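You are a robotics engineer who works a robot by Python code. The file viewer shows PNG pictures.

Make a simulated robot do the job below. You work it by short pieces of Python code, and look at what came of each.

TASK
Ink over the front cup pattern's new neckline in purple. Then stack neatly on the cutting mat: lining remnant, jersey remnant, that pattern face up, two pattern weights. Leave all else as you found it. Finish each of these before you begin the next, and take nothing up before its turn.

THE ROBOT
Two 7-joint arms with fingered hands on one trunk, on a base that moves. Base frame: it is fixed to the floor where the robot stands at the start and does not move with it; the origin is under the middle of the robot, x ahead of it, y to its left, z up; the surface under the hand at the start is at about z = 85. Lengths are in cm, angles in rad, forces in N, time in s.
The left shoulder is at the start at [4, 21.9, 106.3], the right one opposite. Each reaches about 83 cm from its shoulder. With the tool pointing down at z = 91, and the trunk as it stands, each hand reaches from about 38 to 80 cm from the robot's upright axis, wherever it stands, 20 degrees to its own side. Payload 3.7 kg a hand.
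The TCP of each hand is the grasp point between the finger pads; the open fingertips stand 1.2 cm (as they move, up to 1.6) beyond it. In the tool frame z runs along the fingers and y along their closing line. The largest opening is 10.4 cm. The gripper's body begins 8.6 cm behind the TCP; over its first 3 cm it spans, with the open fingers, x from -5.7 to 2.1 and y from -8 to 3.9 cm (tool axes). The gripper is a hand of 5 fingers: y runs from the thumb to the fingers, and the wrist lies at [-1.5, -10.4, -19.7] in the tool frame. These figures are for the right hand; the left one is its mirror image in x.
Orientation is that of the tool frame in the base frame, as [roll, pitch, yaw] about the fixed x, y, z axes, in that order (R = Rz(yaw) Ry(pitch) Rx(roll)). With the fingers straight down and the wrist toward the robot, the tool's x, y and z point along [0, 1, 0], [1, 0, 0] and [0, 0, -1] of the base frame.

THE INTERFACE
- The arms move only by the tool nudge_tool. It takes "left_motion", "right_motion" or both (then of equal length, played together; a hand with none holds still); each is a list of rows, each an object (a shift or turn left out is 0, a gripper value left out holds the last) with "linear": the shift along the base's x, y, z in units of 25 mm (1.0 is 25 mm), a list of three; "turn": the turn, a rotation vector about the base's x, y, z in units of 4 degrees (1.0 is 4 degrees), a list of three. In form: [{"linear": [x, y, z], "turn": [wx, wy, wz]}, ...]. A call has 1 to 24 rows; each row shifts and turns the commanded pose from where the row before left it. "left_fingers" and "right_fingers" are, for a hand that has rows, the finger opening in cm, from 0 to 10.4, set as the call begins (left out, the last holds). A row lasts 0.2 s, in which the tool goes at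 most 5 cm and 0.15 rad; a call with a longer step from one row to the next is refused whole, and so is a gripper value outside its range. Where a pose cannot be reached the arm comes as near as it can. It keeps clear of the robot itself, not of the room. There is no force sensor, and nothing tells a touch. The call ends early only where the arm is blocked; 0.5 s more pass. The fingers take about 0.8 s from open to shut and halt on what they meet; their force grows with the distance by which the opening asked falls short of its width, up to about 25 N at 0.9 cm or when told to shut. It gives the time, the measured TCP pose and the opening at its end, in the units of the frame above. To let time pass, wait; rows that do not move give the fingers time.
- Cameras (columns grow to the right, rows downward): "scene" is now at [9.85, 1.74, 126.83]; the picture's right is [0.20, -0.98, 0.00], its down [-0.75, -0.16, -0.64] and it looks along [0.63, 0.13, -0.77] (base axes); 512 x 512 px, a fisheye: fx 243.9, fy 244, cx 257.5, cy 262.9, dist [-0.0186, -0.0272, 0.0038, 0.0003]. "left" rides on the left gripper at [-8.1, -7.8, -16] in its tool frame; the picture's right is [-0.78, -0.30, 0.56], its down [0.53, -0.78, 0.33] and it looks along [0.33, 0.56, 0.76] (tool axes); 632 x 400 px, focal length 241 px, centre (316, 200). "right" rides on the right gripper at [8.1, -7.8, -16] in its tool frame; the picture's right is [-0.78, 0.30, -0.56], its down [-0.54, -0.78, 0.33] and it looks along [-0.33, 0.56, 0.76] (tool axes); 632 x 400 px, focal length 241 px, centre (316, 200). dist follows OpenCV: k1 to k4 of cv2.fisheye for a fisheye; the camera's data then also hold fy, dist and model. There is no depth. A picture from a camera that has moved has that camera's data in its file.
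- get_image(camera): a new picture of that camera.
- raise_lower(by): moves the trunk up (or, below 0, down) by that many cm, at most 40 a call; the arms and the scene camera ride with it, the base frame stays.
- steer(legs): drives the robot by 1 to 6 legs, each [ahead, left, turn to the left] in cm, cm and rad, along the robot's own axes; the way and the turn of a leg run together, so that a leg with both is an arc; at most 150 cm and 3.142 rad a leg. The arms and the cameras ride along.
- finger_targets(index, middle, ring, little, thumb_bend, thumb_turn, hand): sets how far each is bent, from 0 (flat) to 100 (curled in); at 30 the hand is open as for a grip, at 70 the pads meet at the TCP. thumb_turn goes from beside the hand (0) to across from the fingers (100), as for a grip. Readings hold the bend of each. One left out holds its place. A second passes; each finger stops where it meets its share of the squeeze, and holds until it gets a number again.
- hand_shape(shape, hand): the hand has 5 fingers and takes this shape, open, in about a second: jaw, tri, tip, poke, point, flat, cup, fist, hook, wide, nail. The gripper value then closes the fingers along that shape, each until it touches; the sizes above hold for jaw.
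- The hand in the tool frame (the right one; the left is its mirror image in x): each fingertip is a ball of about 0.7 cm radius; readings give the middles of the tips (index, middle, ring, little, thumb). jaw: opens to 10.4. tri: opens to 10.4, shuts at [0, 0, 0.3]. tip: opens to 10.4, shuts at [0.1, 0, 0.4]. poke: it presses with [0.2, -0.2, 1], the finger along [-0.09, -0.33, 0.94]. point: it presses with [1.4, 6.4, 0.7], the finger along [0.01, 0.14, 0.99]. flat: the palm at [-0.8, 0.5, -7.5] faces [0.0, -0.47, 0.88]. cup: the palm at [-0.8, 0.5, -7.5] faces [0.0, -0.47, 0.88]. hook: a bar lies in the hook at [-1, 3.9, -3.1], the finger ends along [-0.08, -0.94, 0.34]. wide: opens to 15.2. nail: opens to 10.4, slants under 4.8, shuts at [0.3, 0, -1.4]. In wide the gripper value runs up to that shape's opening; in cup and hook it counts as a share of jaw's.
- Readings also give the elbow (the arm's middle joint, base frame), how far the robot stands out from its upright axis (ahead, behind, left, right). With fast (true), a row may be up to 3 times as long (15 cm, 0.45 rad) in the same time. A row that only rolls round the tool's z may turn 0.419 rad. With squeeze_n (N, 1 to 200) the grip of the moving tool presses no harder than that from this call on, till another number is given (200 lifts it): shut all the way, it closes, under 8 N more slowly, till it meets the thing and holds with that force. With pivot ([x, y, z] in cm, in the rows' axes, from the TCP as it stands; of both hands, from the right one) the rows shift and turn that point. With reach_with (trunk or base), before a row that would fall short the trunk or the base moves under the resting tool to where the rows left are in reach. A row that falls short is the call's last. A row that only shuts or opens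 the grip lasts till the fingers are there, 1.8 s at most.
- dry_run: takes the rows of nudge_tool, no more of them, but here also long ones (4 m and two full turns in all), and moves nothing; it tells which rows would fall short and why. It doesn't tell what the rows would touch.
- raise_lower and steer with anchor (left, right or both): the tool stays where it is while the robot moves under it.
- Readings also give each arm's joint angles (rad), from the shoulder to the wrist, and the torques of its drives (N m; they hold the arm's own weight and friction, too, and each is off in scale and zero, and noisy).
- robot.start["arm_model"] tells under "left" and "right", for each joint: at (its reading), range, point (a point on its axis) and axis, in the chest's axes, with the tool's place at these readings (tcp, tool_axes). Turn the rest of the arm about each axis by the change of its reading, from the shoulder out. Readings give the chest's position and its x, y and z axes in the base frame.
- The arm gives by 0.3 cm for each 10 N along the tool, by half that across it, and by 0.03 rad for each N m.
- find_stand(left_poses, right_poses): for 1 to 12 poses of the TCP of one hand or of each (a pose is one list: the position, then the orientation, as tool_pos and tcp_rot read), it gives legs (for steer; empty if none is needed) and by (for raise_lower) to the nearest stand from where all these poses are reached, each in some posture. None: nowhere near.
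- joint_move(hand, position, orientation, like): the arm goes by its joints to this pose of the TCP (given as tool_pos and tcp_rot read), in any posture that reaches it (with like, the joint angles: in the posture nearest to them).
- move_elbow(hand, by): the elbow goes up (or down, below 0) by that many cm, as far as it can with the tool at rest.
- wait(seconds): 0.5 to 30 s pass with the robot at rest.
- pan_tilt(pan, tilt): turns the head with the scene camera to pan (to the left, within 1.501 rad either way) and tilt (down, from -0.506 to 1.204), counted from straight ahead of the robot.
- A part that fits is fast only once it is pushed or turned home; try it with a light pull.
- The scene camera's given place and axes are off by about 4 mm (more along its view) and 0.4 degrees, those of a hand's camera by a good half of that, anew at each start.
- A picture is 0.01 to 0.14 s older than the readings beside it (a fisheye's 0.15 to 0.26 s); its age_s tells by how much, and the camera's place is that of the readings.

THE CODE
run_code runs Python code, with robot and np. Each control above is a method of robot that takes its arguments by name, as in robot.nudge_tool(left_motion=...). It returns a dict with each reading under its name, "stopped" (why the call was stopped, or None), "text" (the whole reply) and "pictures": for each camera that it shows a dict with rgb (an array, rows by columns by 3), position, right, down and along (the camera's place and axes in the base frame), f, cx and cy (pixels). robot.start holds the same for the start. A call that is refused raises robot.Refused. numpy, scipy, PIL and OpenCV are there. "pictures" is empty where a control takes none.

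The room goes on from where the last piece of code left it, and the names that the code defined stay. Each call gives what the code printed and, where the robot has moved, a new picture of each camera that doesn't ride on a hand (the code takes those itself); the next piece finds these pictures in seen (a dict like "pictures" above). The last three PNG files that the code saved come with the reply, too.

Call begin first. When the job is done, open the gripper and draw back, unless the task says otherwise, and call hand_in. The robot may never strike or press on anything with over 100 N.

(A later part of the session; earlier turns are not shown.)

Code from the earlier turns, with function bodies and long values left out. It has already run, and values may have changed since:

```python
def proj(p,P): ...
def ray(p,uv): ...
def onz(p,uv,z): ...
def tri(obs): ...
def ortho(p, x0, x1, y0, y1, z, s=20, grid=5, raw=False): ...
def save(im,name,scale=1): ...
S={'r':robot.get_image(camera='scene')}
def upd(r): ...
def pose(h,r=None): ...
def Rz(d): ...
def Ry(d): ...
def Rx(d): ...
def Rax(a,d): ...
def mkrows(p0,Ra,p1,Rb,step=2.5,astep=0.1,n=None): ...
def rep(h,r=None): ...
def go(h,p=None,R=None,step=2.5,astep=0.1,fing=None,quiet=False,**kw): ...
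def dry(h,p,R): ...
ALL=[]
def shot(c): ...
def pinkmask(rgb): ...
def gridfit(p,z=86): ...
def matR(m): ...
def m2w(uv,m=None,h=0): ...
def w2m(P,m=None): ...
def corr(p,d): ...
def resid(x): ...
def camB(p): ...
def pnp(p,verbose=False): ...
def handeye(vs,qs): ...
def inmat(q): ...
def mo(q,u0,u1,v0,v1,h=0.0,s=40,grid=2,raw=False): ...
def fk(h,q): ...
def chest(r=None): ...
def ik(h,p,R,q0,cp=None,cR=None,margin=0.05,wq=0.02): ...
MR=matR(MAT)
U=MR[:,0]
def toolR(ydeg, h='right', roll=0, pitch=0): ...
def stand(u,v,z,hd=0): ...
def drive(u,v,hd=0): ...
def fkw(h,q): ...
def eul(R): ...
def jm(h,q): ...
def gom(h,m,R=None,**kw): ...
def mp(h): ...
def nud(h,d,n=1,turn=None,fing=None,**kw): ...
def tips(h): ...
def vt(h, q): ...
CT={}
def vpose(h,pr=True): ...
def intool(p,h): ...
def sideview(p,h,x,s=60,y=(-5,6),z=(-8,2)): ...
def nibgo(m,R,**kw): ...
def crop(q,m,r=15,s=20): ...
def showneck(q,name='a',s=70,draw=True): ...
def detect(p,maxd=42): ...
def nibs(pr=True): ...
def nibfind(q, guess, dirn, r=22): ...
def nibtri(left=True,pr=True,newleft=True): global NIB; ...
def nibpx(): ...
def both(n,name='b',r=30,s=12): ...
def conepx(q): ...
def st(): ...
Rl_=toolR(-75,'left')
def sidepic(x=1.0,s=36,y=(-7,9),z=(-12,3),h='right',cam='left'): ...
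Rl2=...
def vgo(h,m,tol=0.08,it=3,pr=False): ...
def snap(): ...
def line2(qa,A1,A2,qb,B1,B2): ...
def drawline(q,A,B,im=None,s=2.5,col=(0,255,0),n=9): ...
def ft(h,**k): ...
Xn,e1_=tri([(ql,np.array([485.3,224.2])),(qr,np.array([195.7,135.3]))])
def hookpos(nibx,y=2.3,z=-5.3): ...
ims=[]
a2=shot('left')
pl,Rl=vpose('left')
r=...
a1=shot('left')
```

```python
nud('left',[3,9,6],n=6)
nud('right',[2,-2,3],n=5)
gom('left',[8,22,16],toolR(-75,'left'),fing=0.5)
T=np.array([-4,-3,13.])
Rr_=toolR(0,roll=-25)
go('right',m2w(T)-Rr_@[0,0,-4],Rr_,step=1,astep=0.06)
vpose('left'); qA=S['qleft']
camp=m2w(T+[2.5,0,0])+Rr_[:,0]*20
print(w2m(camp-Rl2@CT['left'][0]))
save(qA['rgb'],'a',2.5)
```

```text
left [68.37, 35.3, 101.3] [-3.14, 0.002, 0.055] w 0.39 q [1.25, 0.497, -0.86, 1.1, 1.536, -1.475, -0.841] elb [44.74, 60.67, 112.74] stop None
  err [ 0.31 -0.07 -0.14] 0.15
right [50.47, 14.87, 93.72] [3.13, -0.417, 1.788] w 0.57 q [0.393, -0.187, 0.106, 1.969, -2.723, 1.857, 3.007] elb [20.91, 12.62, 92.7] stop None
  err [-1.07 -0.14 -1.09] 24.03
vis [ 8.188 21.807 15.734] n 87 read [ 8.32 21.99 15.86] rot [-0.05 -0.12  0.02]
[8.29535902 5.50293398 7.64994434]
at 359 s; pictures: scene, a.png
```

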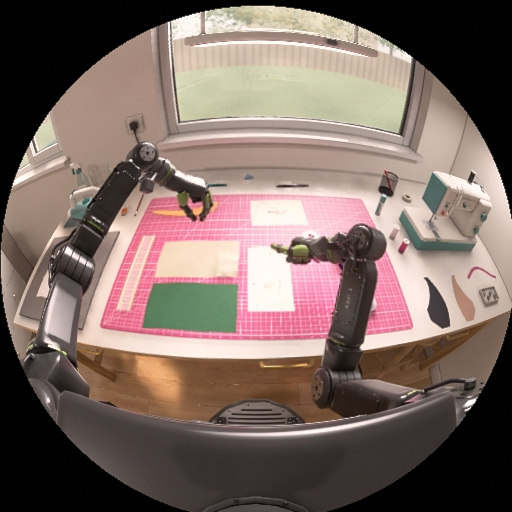

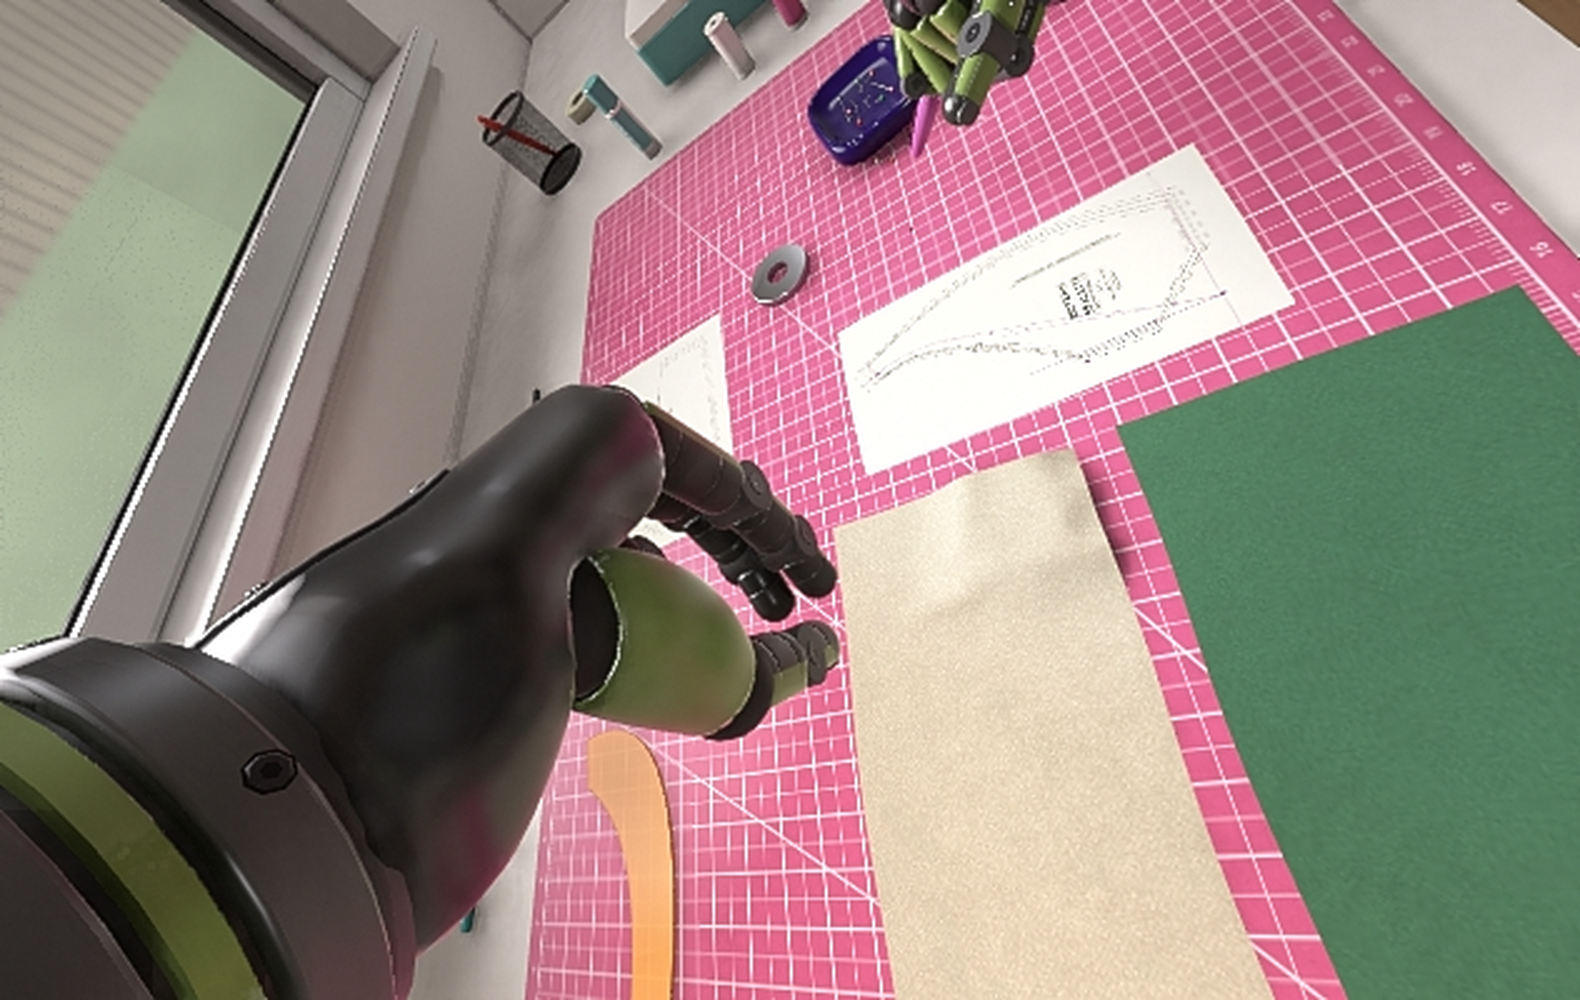

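```python
qa=np.array(S['r']['right_joint angles']); print(w2m(S['r']['right_elbow']),S['r']['chest position'])
p,R=pose('right')
# same pose higher up and turned back, elbow raised by stages
q=qa.copy(); plan=[]
for k,(yd,dz,qpref) in enumerate([(45,4,[0.7,0.2,-0.5,2,-2.0,1.5,2.7]),(65,6,[1.0,0.55,-1.1,2,-1.4,1.1,2.4]),(80,7,[1.4,0.7,-1.7,1.9,-1.0,0.8,2.2]),(70,7,[1.9,0.6,-2.3,1.9,-0.3,0.5,1.9]),(45,7,[2.0,0.55,-2.3,1.9,0.3,0.0,1.7]),(20,7,[1.9,0.7,-2.1,2.0,0.7,-0.5,1.6])]):
    q,e,pts=ik('right',m2w([-4,-2,9+dz]),toolR(yd,roll=-22),np.array(qpref),wq=0.05); plan.append(q)
    print(yd,np.round(q,2),round(e,2),np.round(w2m(pts[3])),np.round(w2m(pts[5])))
qq=[qa]+plan
for A,B in zip(qq[:-1],qq[1:]):
    for t in (0.5,1):
        p,R,pts=fkw('right',A+(B-A)*t); print(np.round(w2m(p),1),np.round(MR.T@R[:,0],2),np.round(w2m(pts[3])))
```

```text
[-33.49026582  -9.92651789   7.27281818] [7.15, 32.09, 120.57]
45 [ 0.63  0.01 -0.01  1.75 -2.36  1.96  2.95] 0.18 [-27. -16.  11.] [ -5. -16.  31.]
65 [ 1.2   0.66 -1.09  1.54 -1.34  1.29  2.89] 0.0 [-22. -34.  27.] [ -0. -15.  33.]
80 [ 1.61  0.61 -1.69  1.36 -0.82  1.2   2.46] 0.0 [-20. -32.  36.] [  3. -14.  34.]
70 [ 2.03  0.51 -2.39  1.48 -0.2   0.85  2.21] 0.0 [-21. -30.  47.] [  1. -15.  34.]
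45 [ 2.18  0.58 -2.52  1.76 -0.27  0.41  2.6 ] 0.0 [-24. -32.  49.] [ -5. -16.  34.]
20 [ 1.98  0.81 -2.14  2.    1.35 -0.53  1.13] 0.0 [-25. -37.  43.] [-11. -14.  34.]
[-4.4 -1.3 10.7] [-0.54  0.75  0.39] [-30. -13.   9.]
[-3.9 -2.  12.9] [-0.66  0.65  0.37] [-27. -16.  11.]
[-3.6  2.3 16.7] [-0.9   0.37  0.22] [-22. -25.  18.]
[-4. -2. 15.] [-0.84  0.39  0.37] [-22. -34.  27.]
[-4.9 -1.1 15.2] [-0.89  0.24  0.39] [-21. -33.  31.]
[-4. -2. 16.] [-0.91  0.16  0.37] [-20. -32.  36.]
[-5.2 -0.3 16.2] [-0.9   0.17  0.39] [-20. -31.  41.]
[-4. -2. 16.] [-0.87  0.32  0.37] [-21. -30.  47.]
[-3.9 -2.  15.8] [-0.78  0.51  0.37] [-22. -31.  48.]
[-4. -2. 16.] [-0.66  0.66  0.37] [-24. -32.  49.]
[ 0.8  2.  20.5] [-0.53  0.72  0.44] [-24. -35.  46.]
[-4. -2. 16.] [-0.32  0.87  0.37] [-25. -37.  43.]
at 359 s; pictures: none, as the robot has not moved
```

```python
nud('right',[0,0,4],n=4)
plan[4]=ik('right',m2w([-4,-2,16]),toolR(45,roll=-22),np.array([2.1,0.55,-2.45,1.8,0.2,0.2,2.1]),wq=0.05)[0]
for q in plan:
    try: jm('right',q)
    except robot.Refused as ex: print('refused',ex)
print(S['r']['right_bend'],S['r']['right_grip_width'])
```

```text
right [51.47, 14.35, 98.43] [3.138, -0.38, 2.156] w 0.57 q [0.635, 0.086, -0.075, 1.759, -2.279, 1.908, 3.011] elb [25.89, 3.1, 96.28] stop None
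right [51.49, 14.32, 100.4] [-3.14, -0.385, 2.497] w 0.57 q [1.194, 0.661, -1.07, 1.546, -1.349, 1.304, 2.906] elb [26.58, -12.93, 112.0] stop None
right [51.4, 14.24, 101.61] [3.139, -0.384, 2.756] w 0.57 q [1.599, 0.623, -1.66, 1.375, -0.838, 1.204, 2.475] elb [29.31, -12.25, 121.4] stop None
right [51.49, 14.44, 101.5] [3.137, -0.387, 2.589] w 0.57 q [2.035, 0.517, -2.381, 1.485, -0.201, 0.848, 2.213] elb [28.83, -9.57, 132.22] stop None
right [51.35, 14.4, 101.46] [-3.138, -0.386, 2.15] w 0.57 q [2.206, 0.559, -2.548, 1.772, -0.194, 0.405, 2.546] elb [25.61, -10.43, 135.56] stop None
refused it found no way there; nothing moved
[100.0, 100.0, 98.0, 80.0, 82.0, 13.0] 0.57
at 368 s; pictures: scene
```

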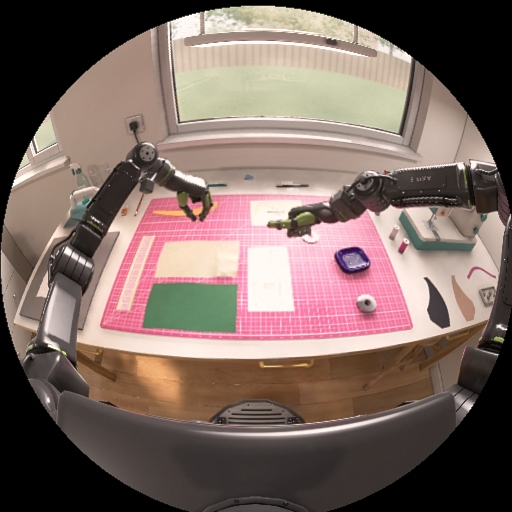

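```python
A=np.array(S['r']['right_joint angles']); B=plan[5]
way=[np.array([2.12,0.62,-2.42,1.83,0.15,0.15,2.2]),np.array([2.08,0.68,-2.33,1.88,0.55,-0.15,1.85]),np.array([2.02,0.74,-2.23,1.94,0.95,-0.38,1.5]),B]
for q in way:
    p,R,pts=fkw('right',q); print(np.round(w2m(p),1),np.round(MR.T@R[:,0],2),np.round(w2m(pts[3])))
    try: jm('right',q)
    except robot.Refused as ex: print('refused',ex); break
```

```text
[-1.6  2.3 18.5] [-0.65  0.64  0.41] [-24. -33.  48.]
right [54.64, 17.93, 103.97] [2.872, -0.426, 2.147] w 0.57 q [2.126, 0.627, -2.417, 1.841, 0.113, 0.143, 2.238] elb [25.69, -12.06, 133.24] stop None
[ 2.2  0.9 19.6] [-0.49  0.78  0.39] [-24. -35.  46.]
right [57.9, 16.05, 104.99] [2.796, -0.404, 1.931] w 0.57 q [2.084, 0.688, -2.33, 1.89, 0.538, -0.152, 1.864] elb [24.79, -13.28, 131.93] stop None
[ 0.9 -1.1 17.4] [-0.34  0.86  0.37] [-24. -36.  45.]
right [56.38, 14.15, 102.83] [2.945, -0.385, 1.739] w 0.57 q [1.986, 0.768, -2.176, 1.95, 0.983, -0.414, 1.443] elb [23.93, -15.3, 129.42] stop None
[-4.  -2.1 15.9] [-0.32  0.87  0.38] [-25. -38.  43.]
right [51.3, 14.27, 101.26] [-3.136, -0.386, 1.708] w 0.57 q [1.93, 0.833, -2.068, 2.011, 1.34, -0.583, 1.114] elb [22.8, -16.46, 127.61] stop None
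at 373 s; pictures: scene
```

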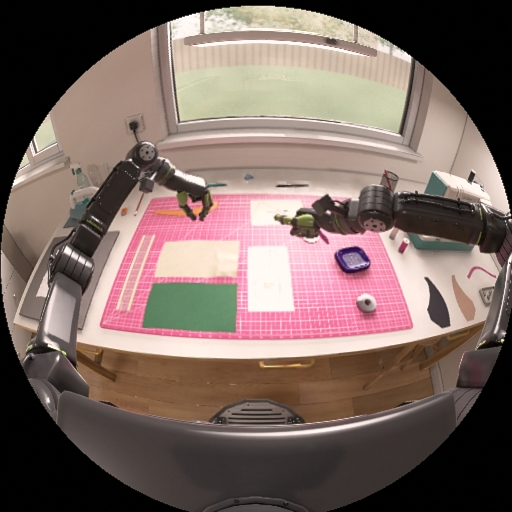

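```python
T=np.array([-4,-3,16.])
go('right',m2w(T)-Rr_@[0,0,-4],Rr_,step=1,astep=0.06)
camp=m2w(T+[1.0,0,0])+Rr_[:,0]*19+Rr_[:,2]*4
go('left',camp-Rl2@CT['left'][0]+MR@[0,6,0],Rl2)
go('left',camp-Rl2@CT['left'][0],Rl2,step=1)
save(sidepic(x=0.5,s=70),'a'); qA=pnp(ALL[-1]); save(qA['rgb'],'b',2.5)
```

```text
right [51.5, 14.82, 97.96] [3.138, -0.438, 1.371] w 0.57 q [1.756, 0.815, -1.984, 2.128, 0.798, -0.817, 1.827] elb [24.12, -16.26, 124.11] stop None
  err [-0.04 -0.19  0.15] 0.36
left [64.47, 26.01, 92.29] [2.878, 0.07, 0.045] w 0.39 q [0.974, 0.391, -0.792, 1.134, 1.592, -1.19, -0.916] elb [42.33, 57.97, 105.07] stop None
  err [-0.42 -0.1   0.25] 0.39
left [63.9, 20.31, 91.81] [2.873, 0.075, 0.046] w 0.39 q [1.0, 0.264, -0.826, 1.058, 1.534, -1.136, -0.881] elb [42.8, 53.8, 104.88] stop None
  err [ 0.24  0.08 -0.23] 0.23
at 378 s; pictures: scene, a.png, b.png
```

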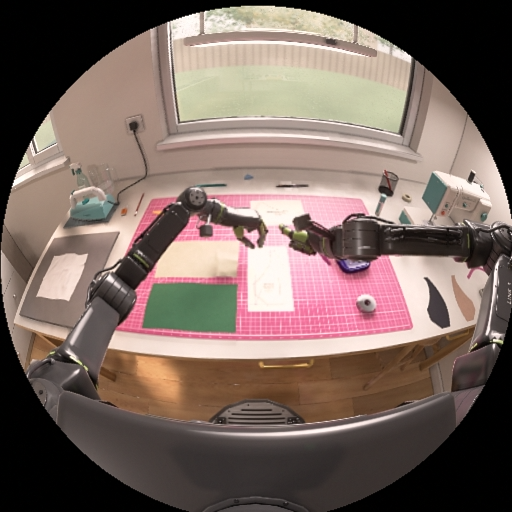

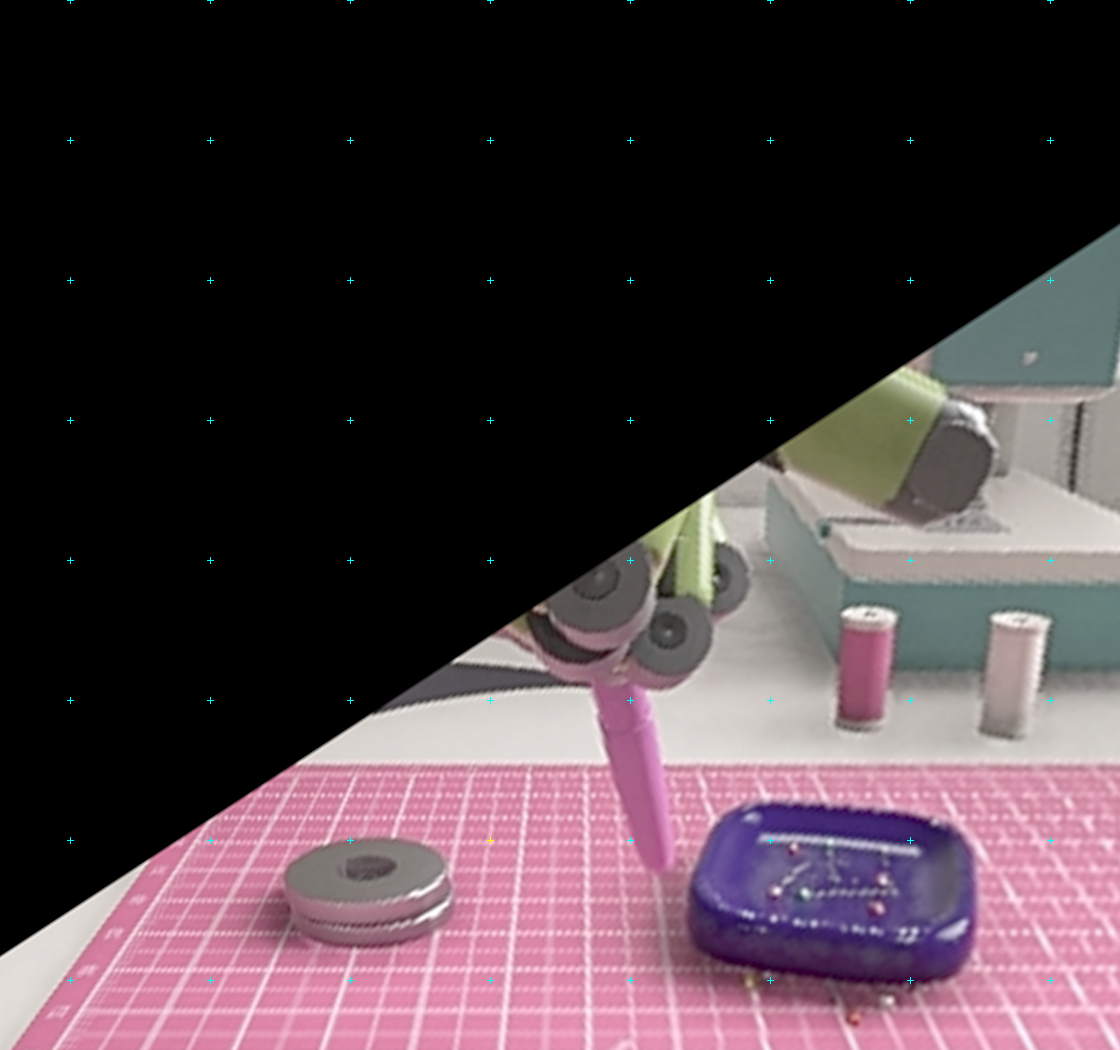

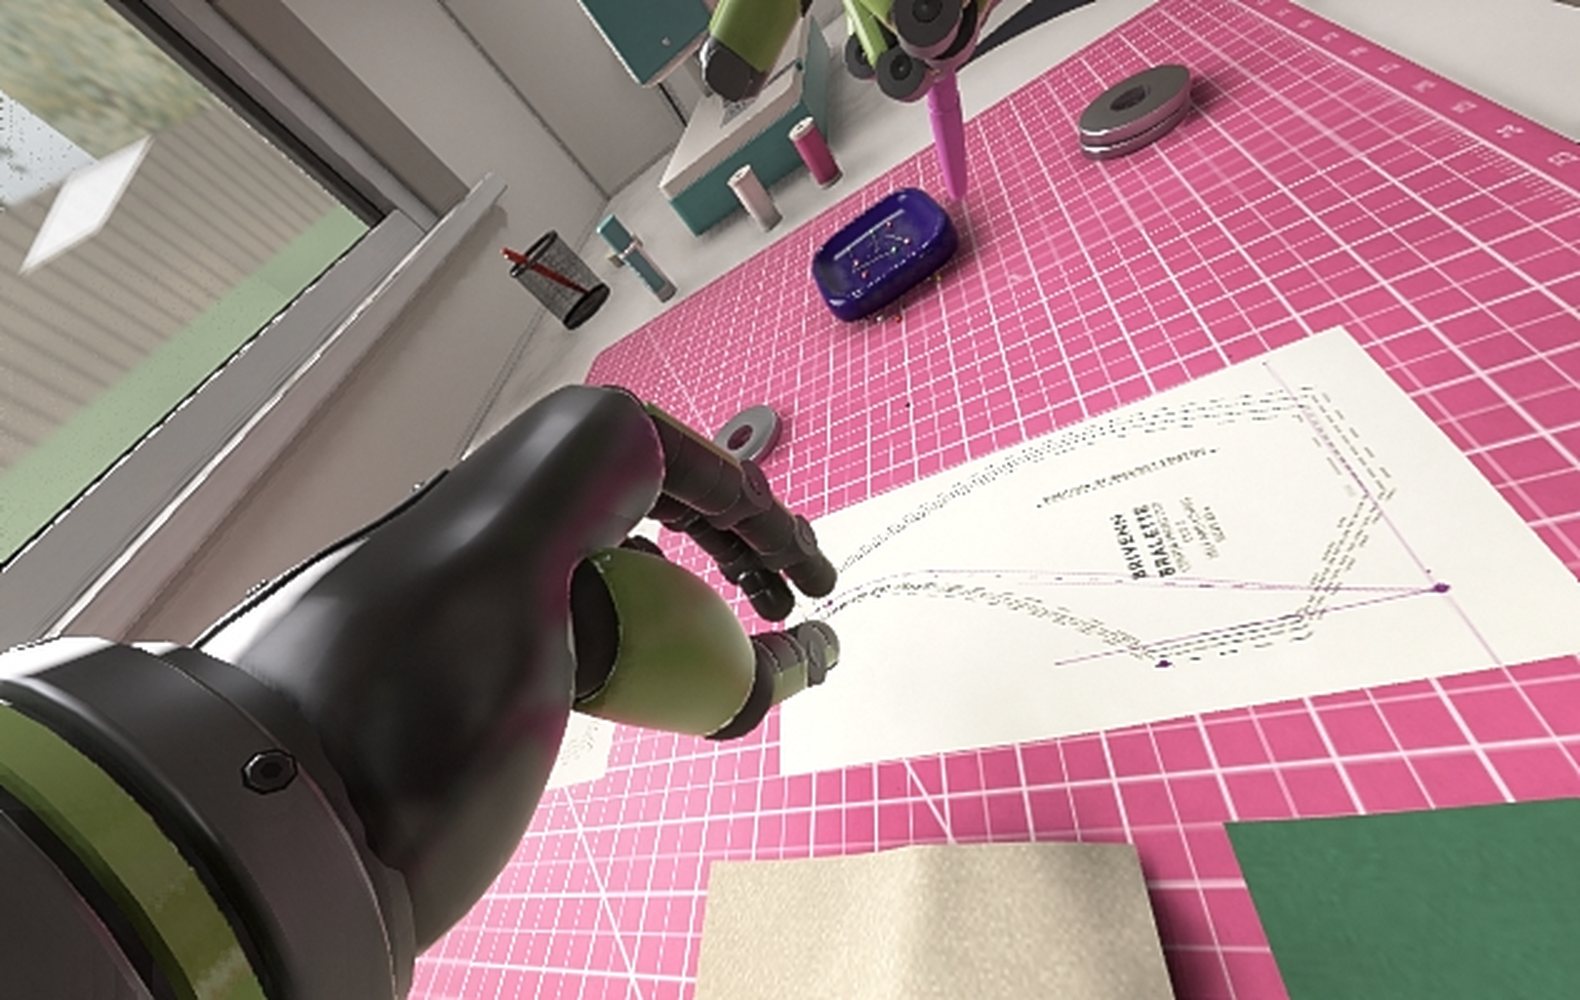

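```python
sg=-1 if np.allclose(Rl2,Rax(U,-16)@Rl_) else 1
Rl3=Rax(U,sg*22)@Rl2
camp=m2w(T+[1.5,0,0])+Rr_[:,0]*20+Rr_[:,2]*3
print(w2m(camp-Rl3@CT['left'][0]))
go('left',camp-Rl3@CT['left'][0],Rl3,step=1,astep=0.06)
i1=sidepic(x=0.5,s=55); qA=pnp(ALL[-1])
nud('left',[-1.5,1.5,-3.5],n=4)
i2=sidepic(x=0.5,s=55); qB=pnp(ALL[-1])
save(np.hstack([i1,i2]),'a'); save(np.hstack([qA['rgb'][0:200,280:480],qB['rgb'][0:200,280:480]]),'b',4.5)
```

```text
[ 7.29477076  2.30130829 12.54101594]
left [63.52, 16.04, 98.03] [2.493, 0.162, 0.006] w 0.39 q [0.935, 0.201, -0.648, 1.03, 1.775, -1.077, -1.023] elb [41.8, 52.8, 103.24] stop None
  err [ 0.19 -0.19  0.05] 0.32
at 381 s; pictures: scene, a.png, b.png
```

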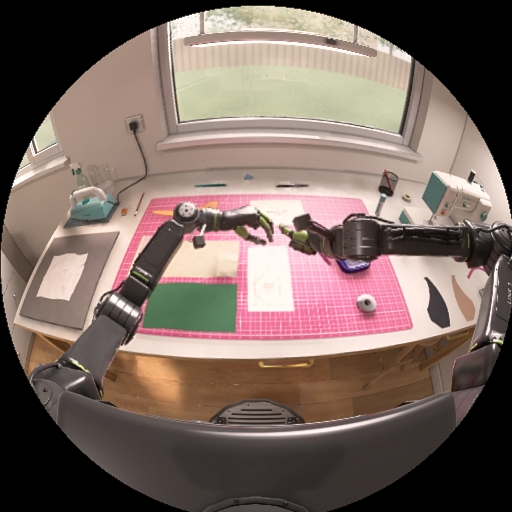

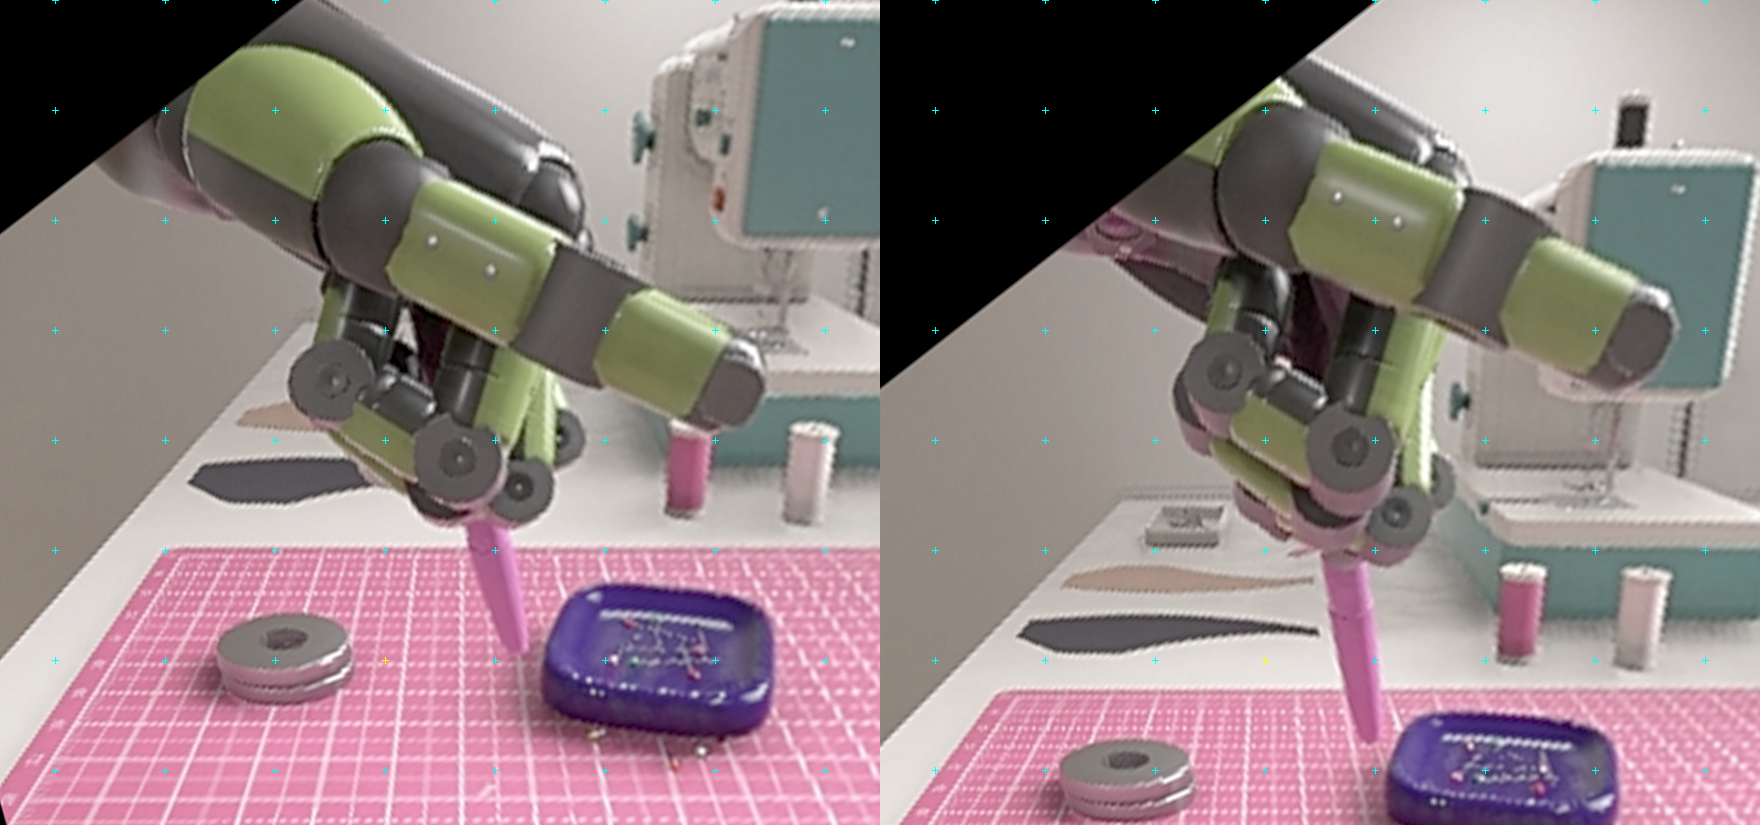

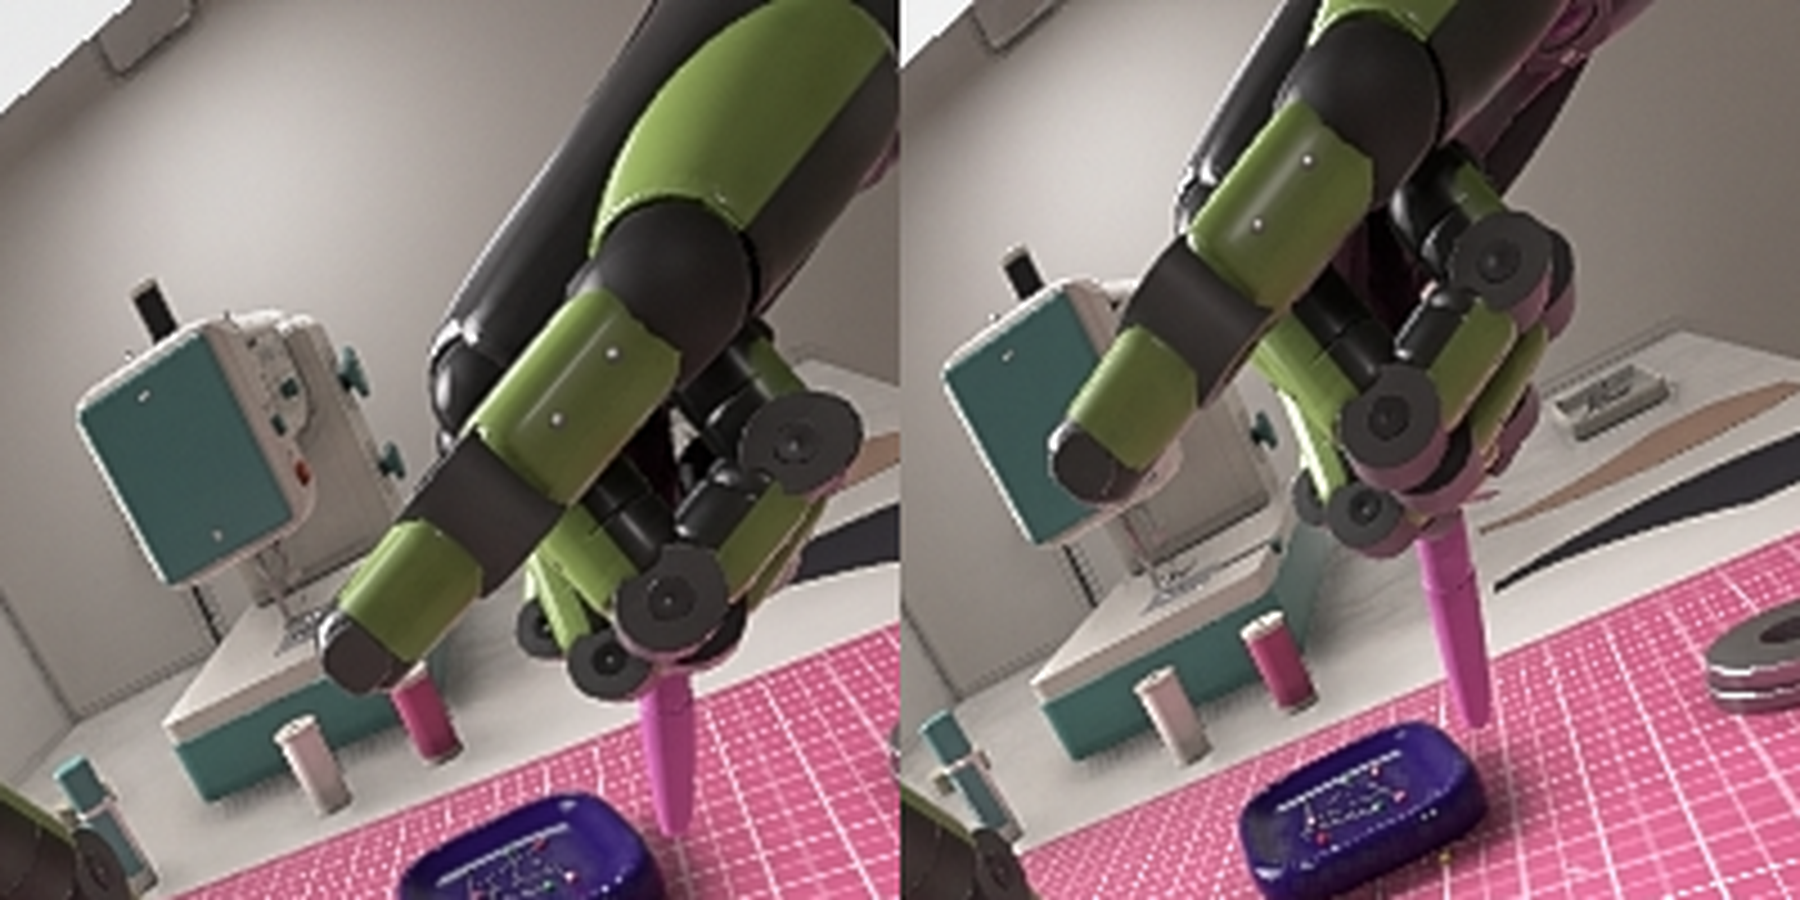

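```python
def pen_in_tool(obs_rear,obs_j):
    pw,Rw=vpose('right',False) if False else (mp('right'),MR.T@pose('right')[1])
    Xa,e1=tri(obs_rear); Xb,e2=tri(obs_j); a,b=Rw.T@(Xa-pw),Rw.T@(Xb-pw); d=(b-a)/np.linalg.norm(b-a)
    print('rear',np.round(a,2),'junction',np.round(b,2),'len',np.linalg.norm(b-a),'nib',np.round(a+16*d,2),e1,e2)
pen_in_tool([(inmat(qA),np.array([429.7,184.4])),(inmat(qB),np.array([408.4,160.4]))],[(inmat(qA),np.array([427.7,157.7])),(inmat(qB),np.array([402.2,130.6]))])
ims=[]
for sq in (16,22):
    r=nud('right',[0,0,0],n=5,fing=0,squeeze_n=sq)
    for i in range(2): r=upd(robot.wait(seconds=2)); print(sq,r['right_grip_width'],r['right_bend'],r['right_fingertips'])
    ims.append(sidepic(x=0.5,s=55))
save(np.hstack(ims),'a')
```

```text
rear [-14.04   3.07   0.15] junction [-8.97  2.15 -2.78] len 5.92776982514153 nib [-0.35  0.58 -7.75] [array([ 0.3, -0.2]), array([-0.3,  0.2])] [array([ 0.1, -0.1]), array([-0.1,  0.1])]
16 0.33 [100.0, 100.0, 100.0, 85.0, 82.0, 13.0] [[0.83, -0.05, -6.47], [-1.02, -0.27, -6.76], [-2.71, -0.36, -6.57], [-4.43, 0.45, -5.11], [3.9, 5.29, -4.38]]
16 0.28 [100.0, 100.0, 100.0, 88.0, 82.0, 13.0] [[0.83, -0.05, -6.47], [-1.02, -0.27, -6.76], [-2.76, -0.38, -6.88], [-4.52, 0.42, -5.57], [3.9, 5.29, -4.38]]
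22 0.11 [100.0, 100.0, 100.0, 93.0, 82.0, 13.0] [[0.83, -0.05, -6.47], [-1.01, -0.36, -6.93], [-2.7, -0.54, -7.48], [-4.47, 0.43, -6.26], [3.9, 5.29, -4.38]]
22 0.11 [100.0, 100.0, 100.0, 93.0, 82.0, 13.0] [[0.83, -0.05, -6.47], [-1.01, -0.36, -6.93], [-2.7, -0.54, -7.48], [-4.47, 0.43, -6.26], [3.9, 5.29, -4.38]]
at 392 s; pictures: scene, a.png
```

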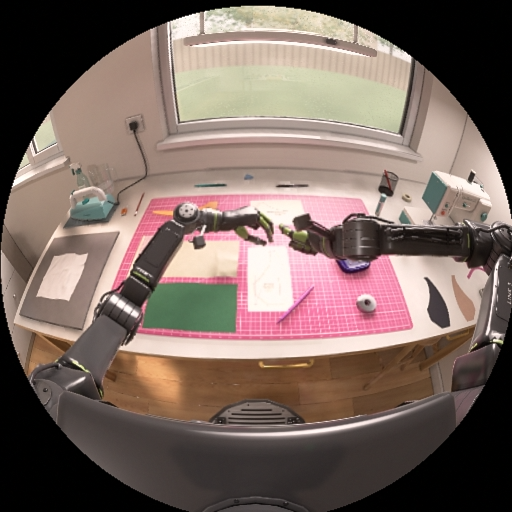

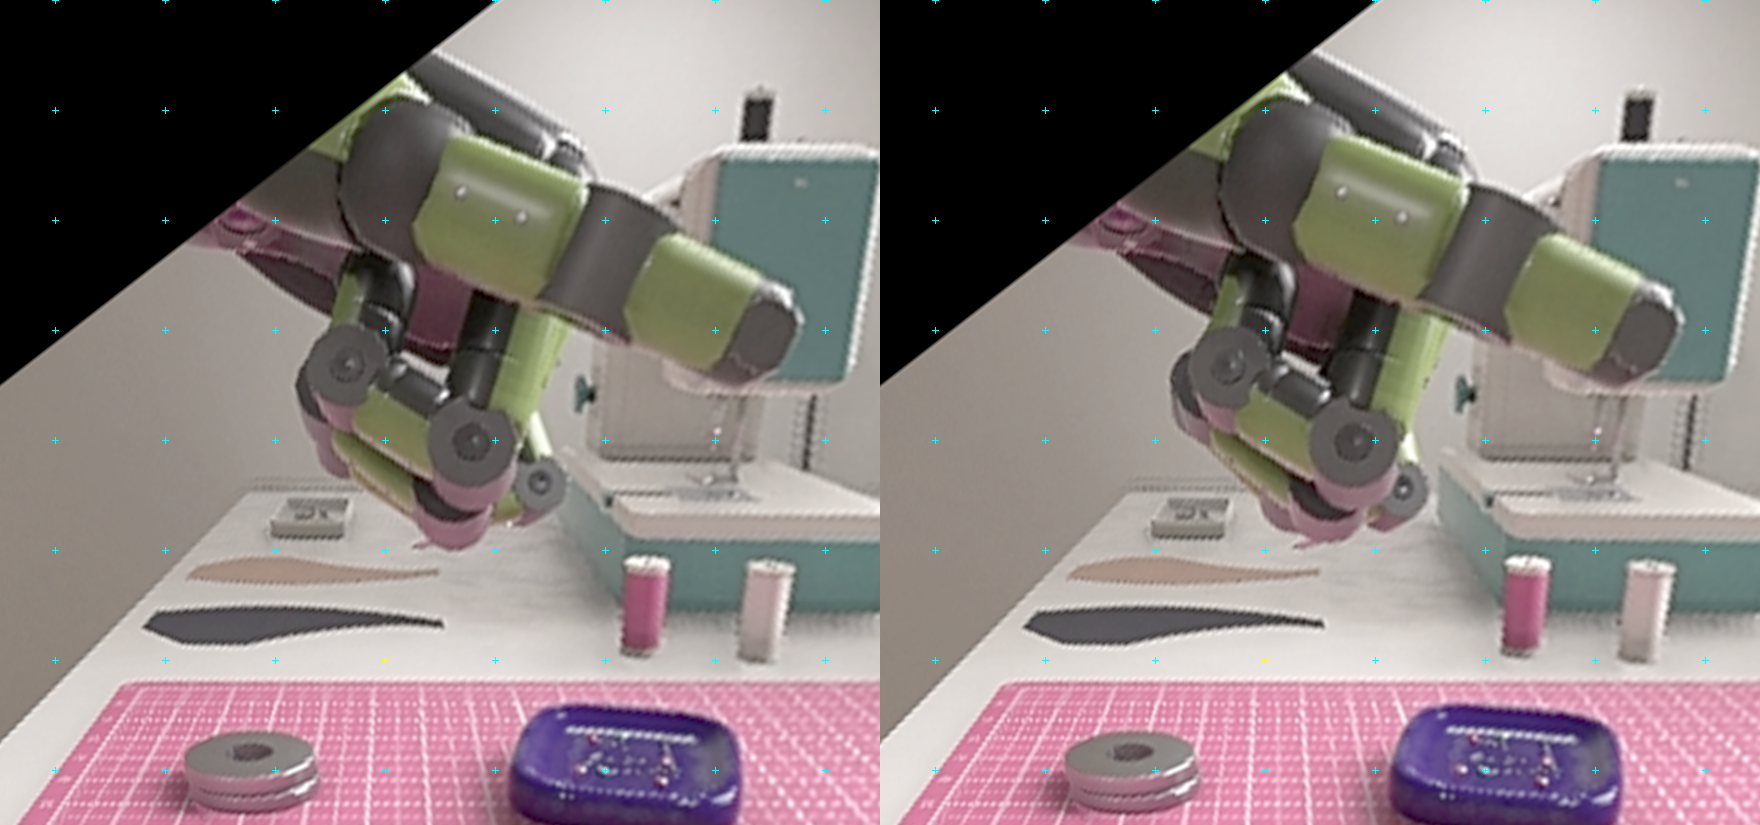

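```python
gom('left',[6,24,14],toolR(-60,'left'))
upd(robot.hand_shape(shape='tri',hand='right')); nud('right',[0,0,0],n=3,fing=3,squeeze_n=200)
gom('right',[-4,-10,8],toolR(0),step=1.5)
vpose('right'); q=S['qright']
save(mo(q,-22,14,-18,12,0.0,s=40),'a'); save(mo(q,-22,0,-16,4,0.55,s=50),'b')
```

```text
left [66.48, 37.97, 99.37] [3.136, 0.004, 0.312] w 0.39 q [1.101, 0.651, -0.813, 1.391, 1.426, -1.353, -0.522] elb [41.92, 65.75, 109.93] stop None
  err [-0.03  0.24 -0.07] 0.49
right [50.01, 6.51, 93.52] [-3.141, 0.002, 1.363] w 2.77 q [1.831, 0.768, -2.149, 2.108, 0.806, -1.07, 1.637] elb [25.01, -15.31, 125.41] stop None
  err [0.25 0.   0.09] 0.14
vis [-3.887 -9.994  7.945] n 226 read [-3.76 -9.94  8.09] rot [-0.02 -0.08  0.04]
at 399 s; pictures: scene, a.png, b.png
```

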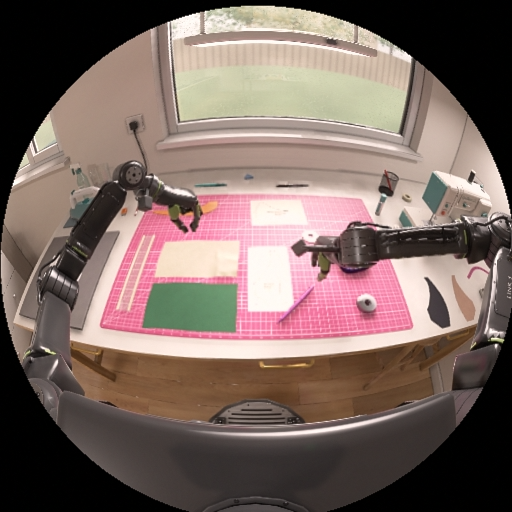

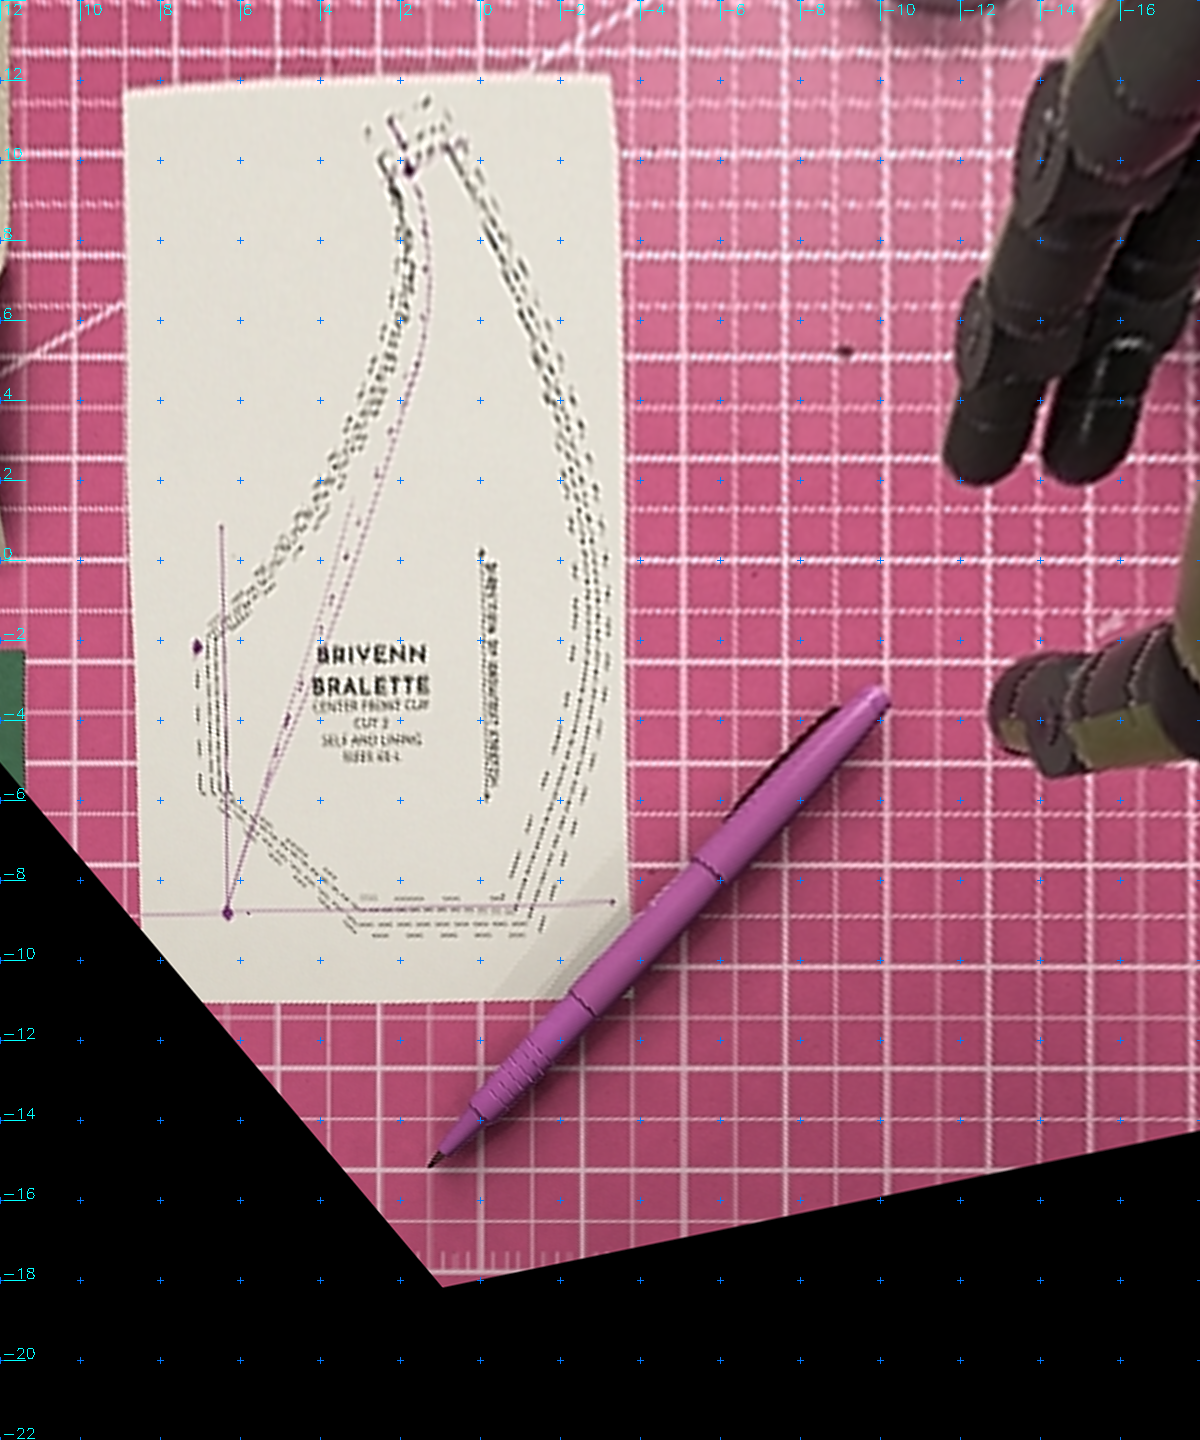

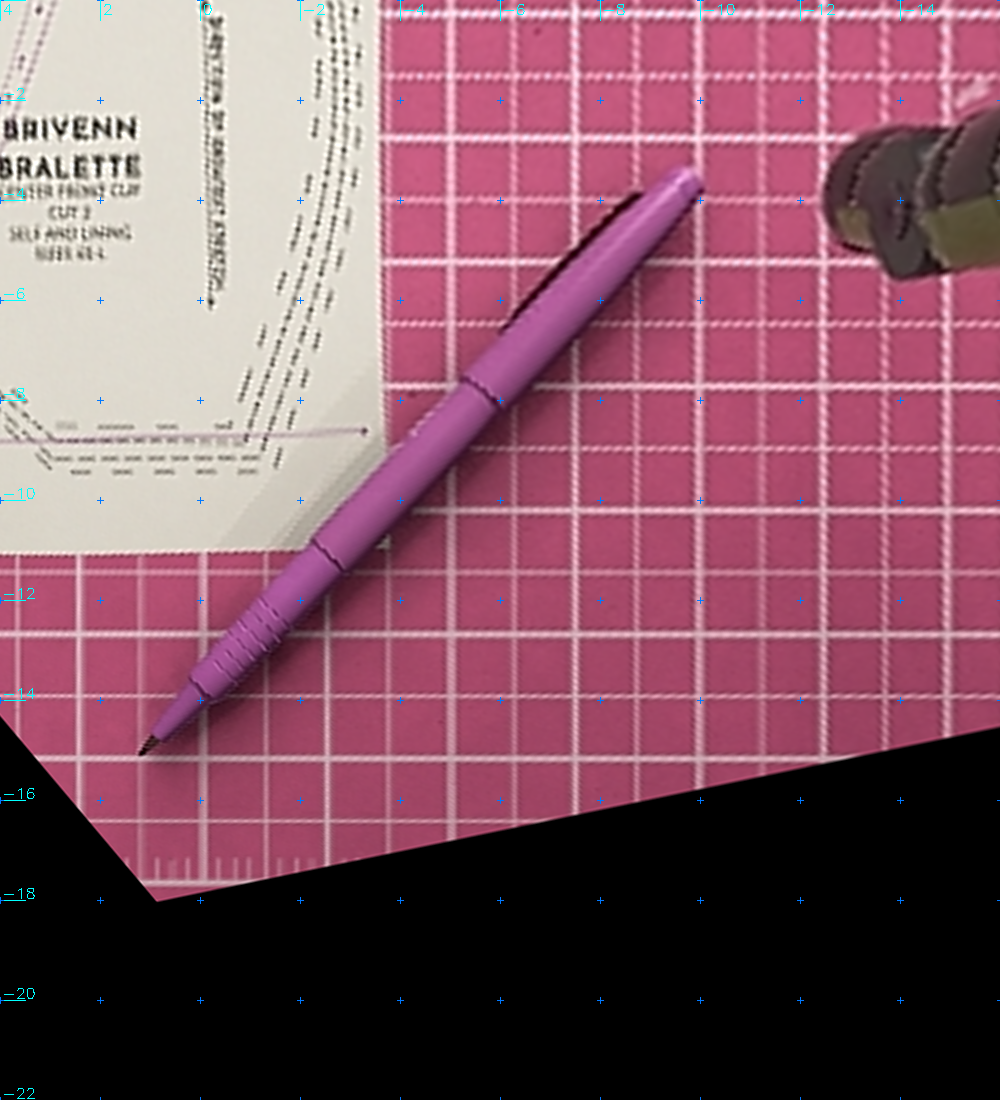

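```python
def pick_pen(h,nib,rear,L,sq=5,dz=0.12,shape_w=2.2,zc=1.07):
    a=(np.array(nib)-rear)/np.linalg.norm(np.array(nib)-rear); hd=np.degrees(np.arctan2(a[1],a[0]))
    yd=hd-90 if h=='right' else hd+90
    yd=(yd+180)%360-180
    G=np.array(nib)-a*L; R=toolR(yd,h); print('yd',yd,G)
    gom(h,[G[0],G[1],4],R,fing=shape_w,step=1.5,astep=0.08,quiet=True,squeeze_n=200)
    gom(h,[G[0],G[1],1.9],R,step=1,quiet=True)
    vgo(h,[G[0],G[1],1.35],it=2)
    p,_=vpose(h,False)
    nud(h,[G[0]-p[0],G[1]-p[1],zc-p[2]-dz],n=2); p,_=vpose(h)
    rep(h); return G,R
G,RP=pick_pen('right',[-15.1,1.2],np.array([-3.45,-9.9]),6.6)
save(S['qright']['rgb'][150:330,200:420],'a',5)
```

```text
yd 46.38490292194206 [-10.32166517  -3.35274821]
vis [-10.303  -3.375   1.343] n 127 read [-10.24  -3.34   1.4 ] rot [ 0.01 -0.11  0.04]
vis [-10.297  -3.346   1.053] n 119 read [-10.15  -3.23   1.08] rot [-0.02 -0.04  0.05]
right [45.13, 14.39, 86.51] [3.14, -0.001, 2.17] w 2.14 q [1.63, 0.771, -2.176, 2.094, 0.675, -0.593, 1.021] elb [25.2, -15.32, 120.94] stop None
at 405 s; pictures: scene, a.png
```

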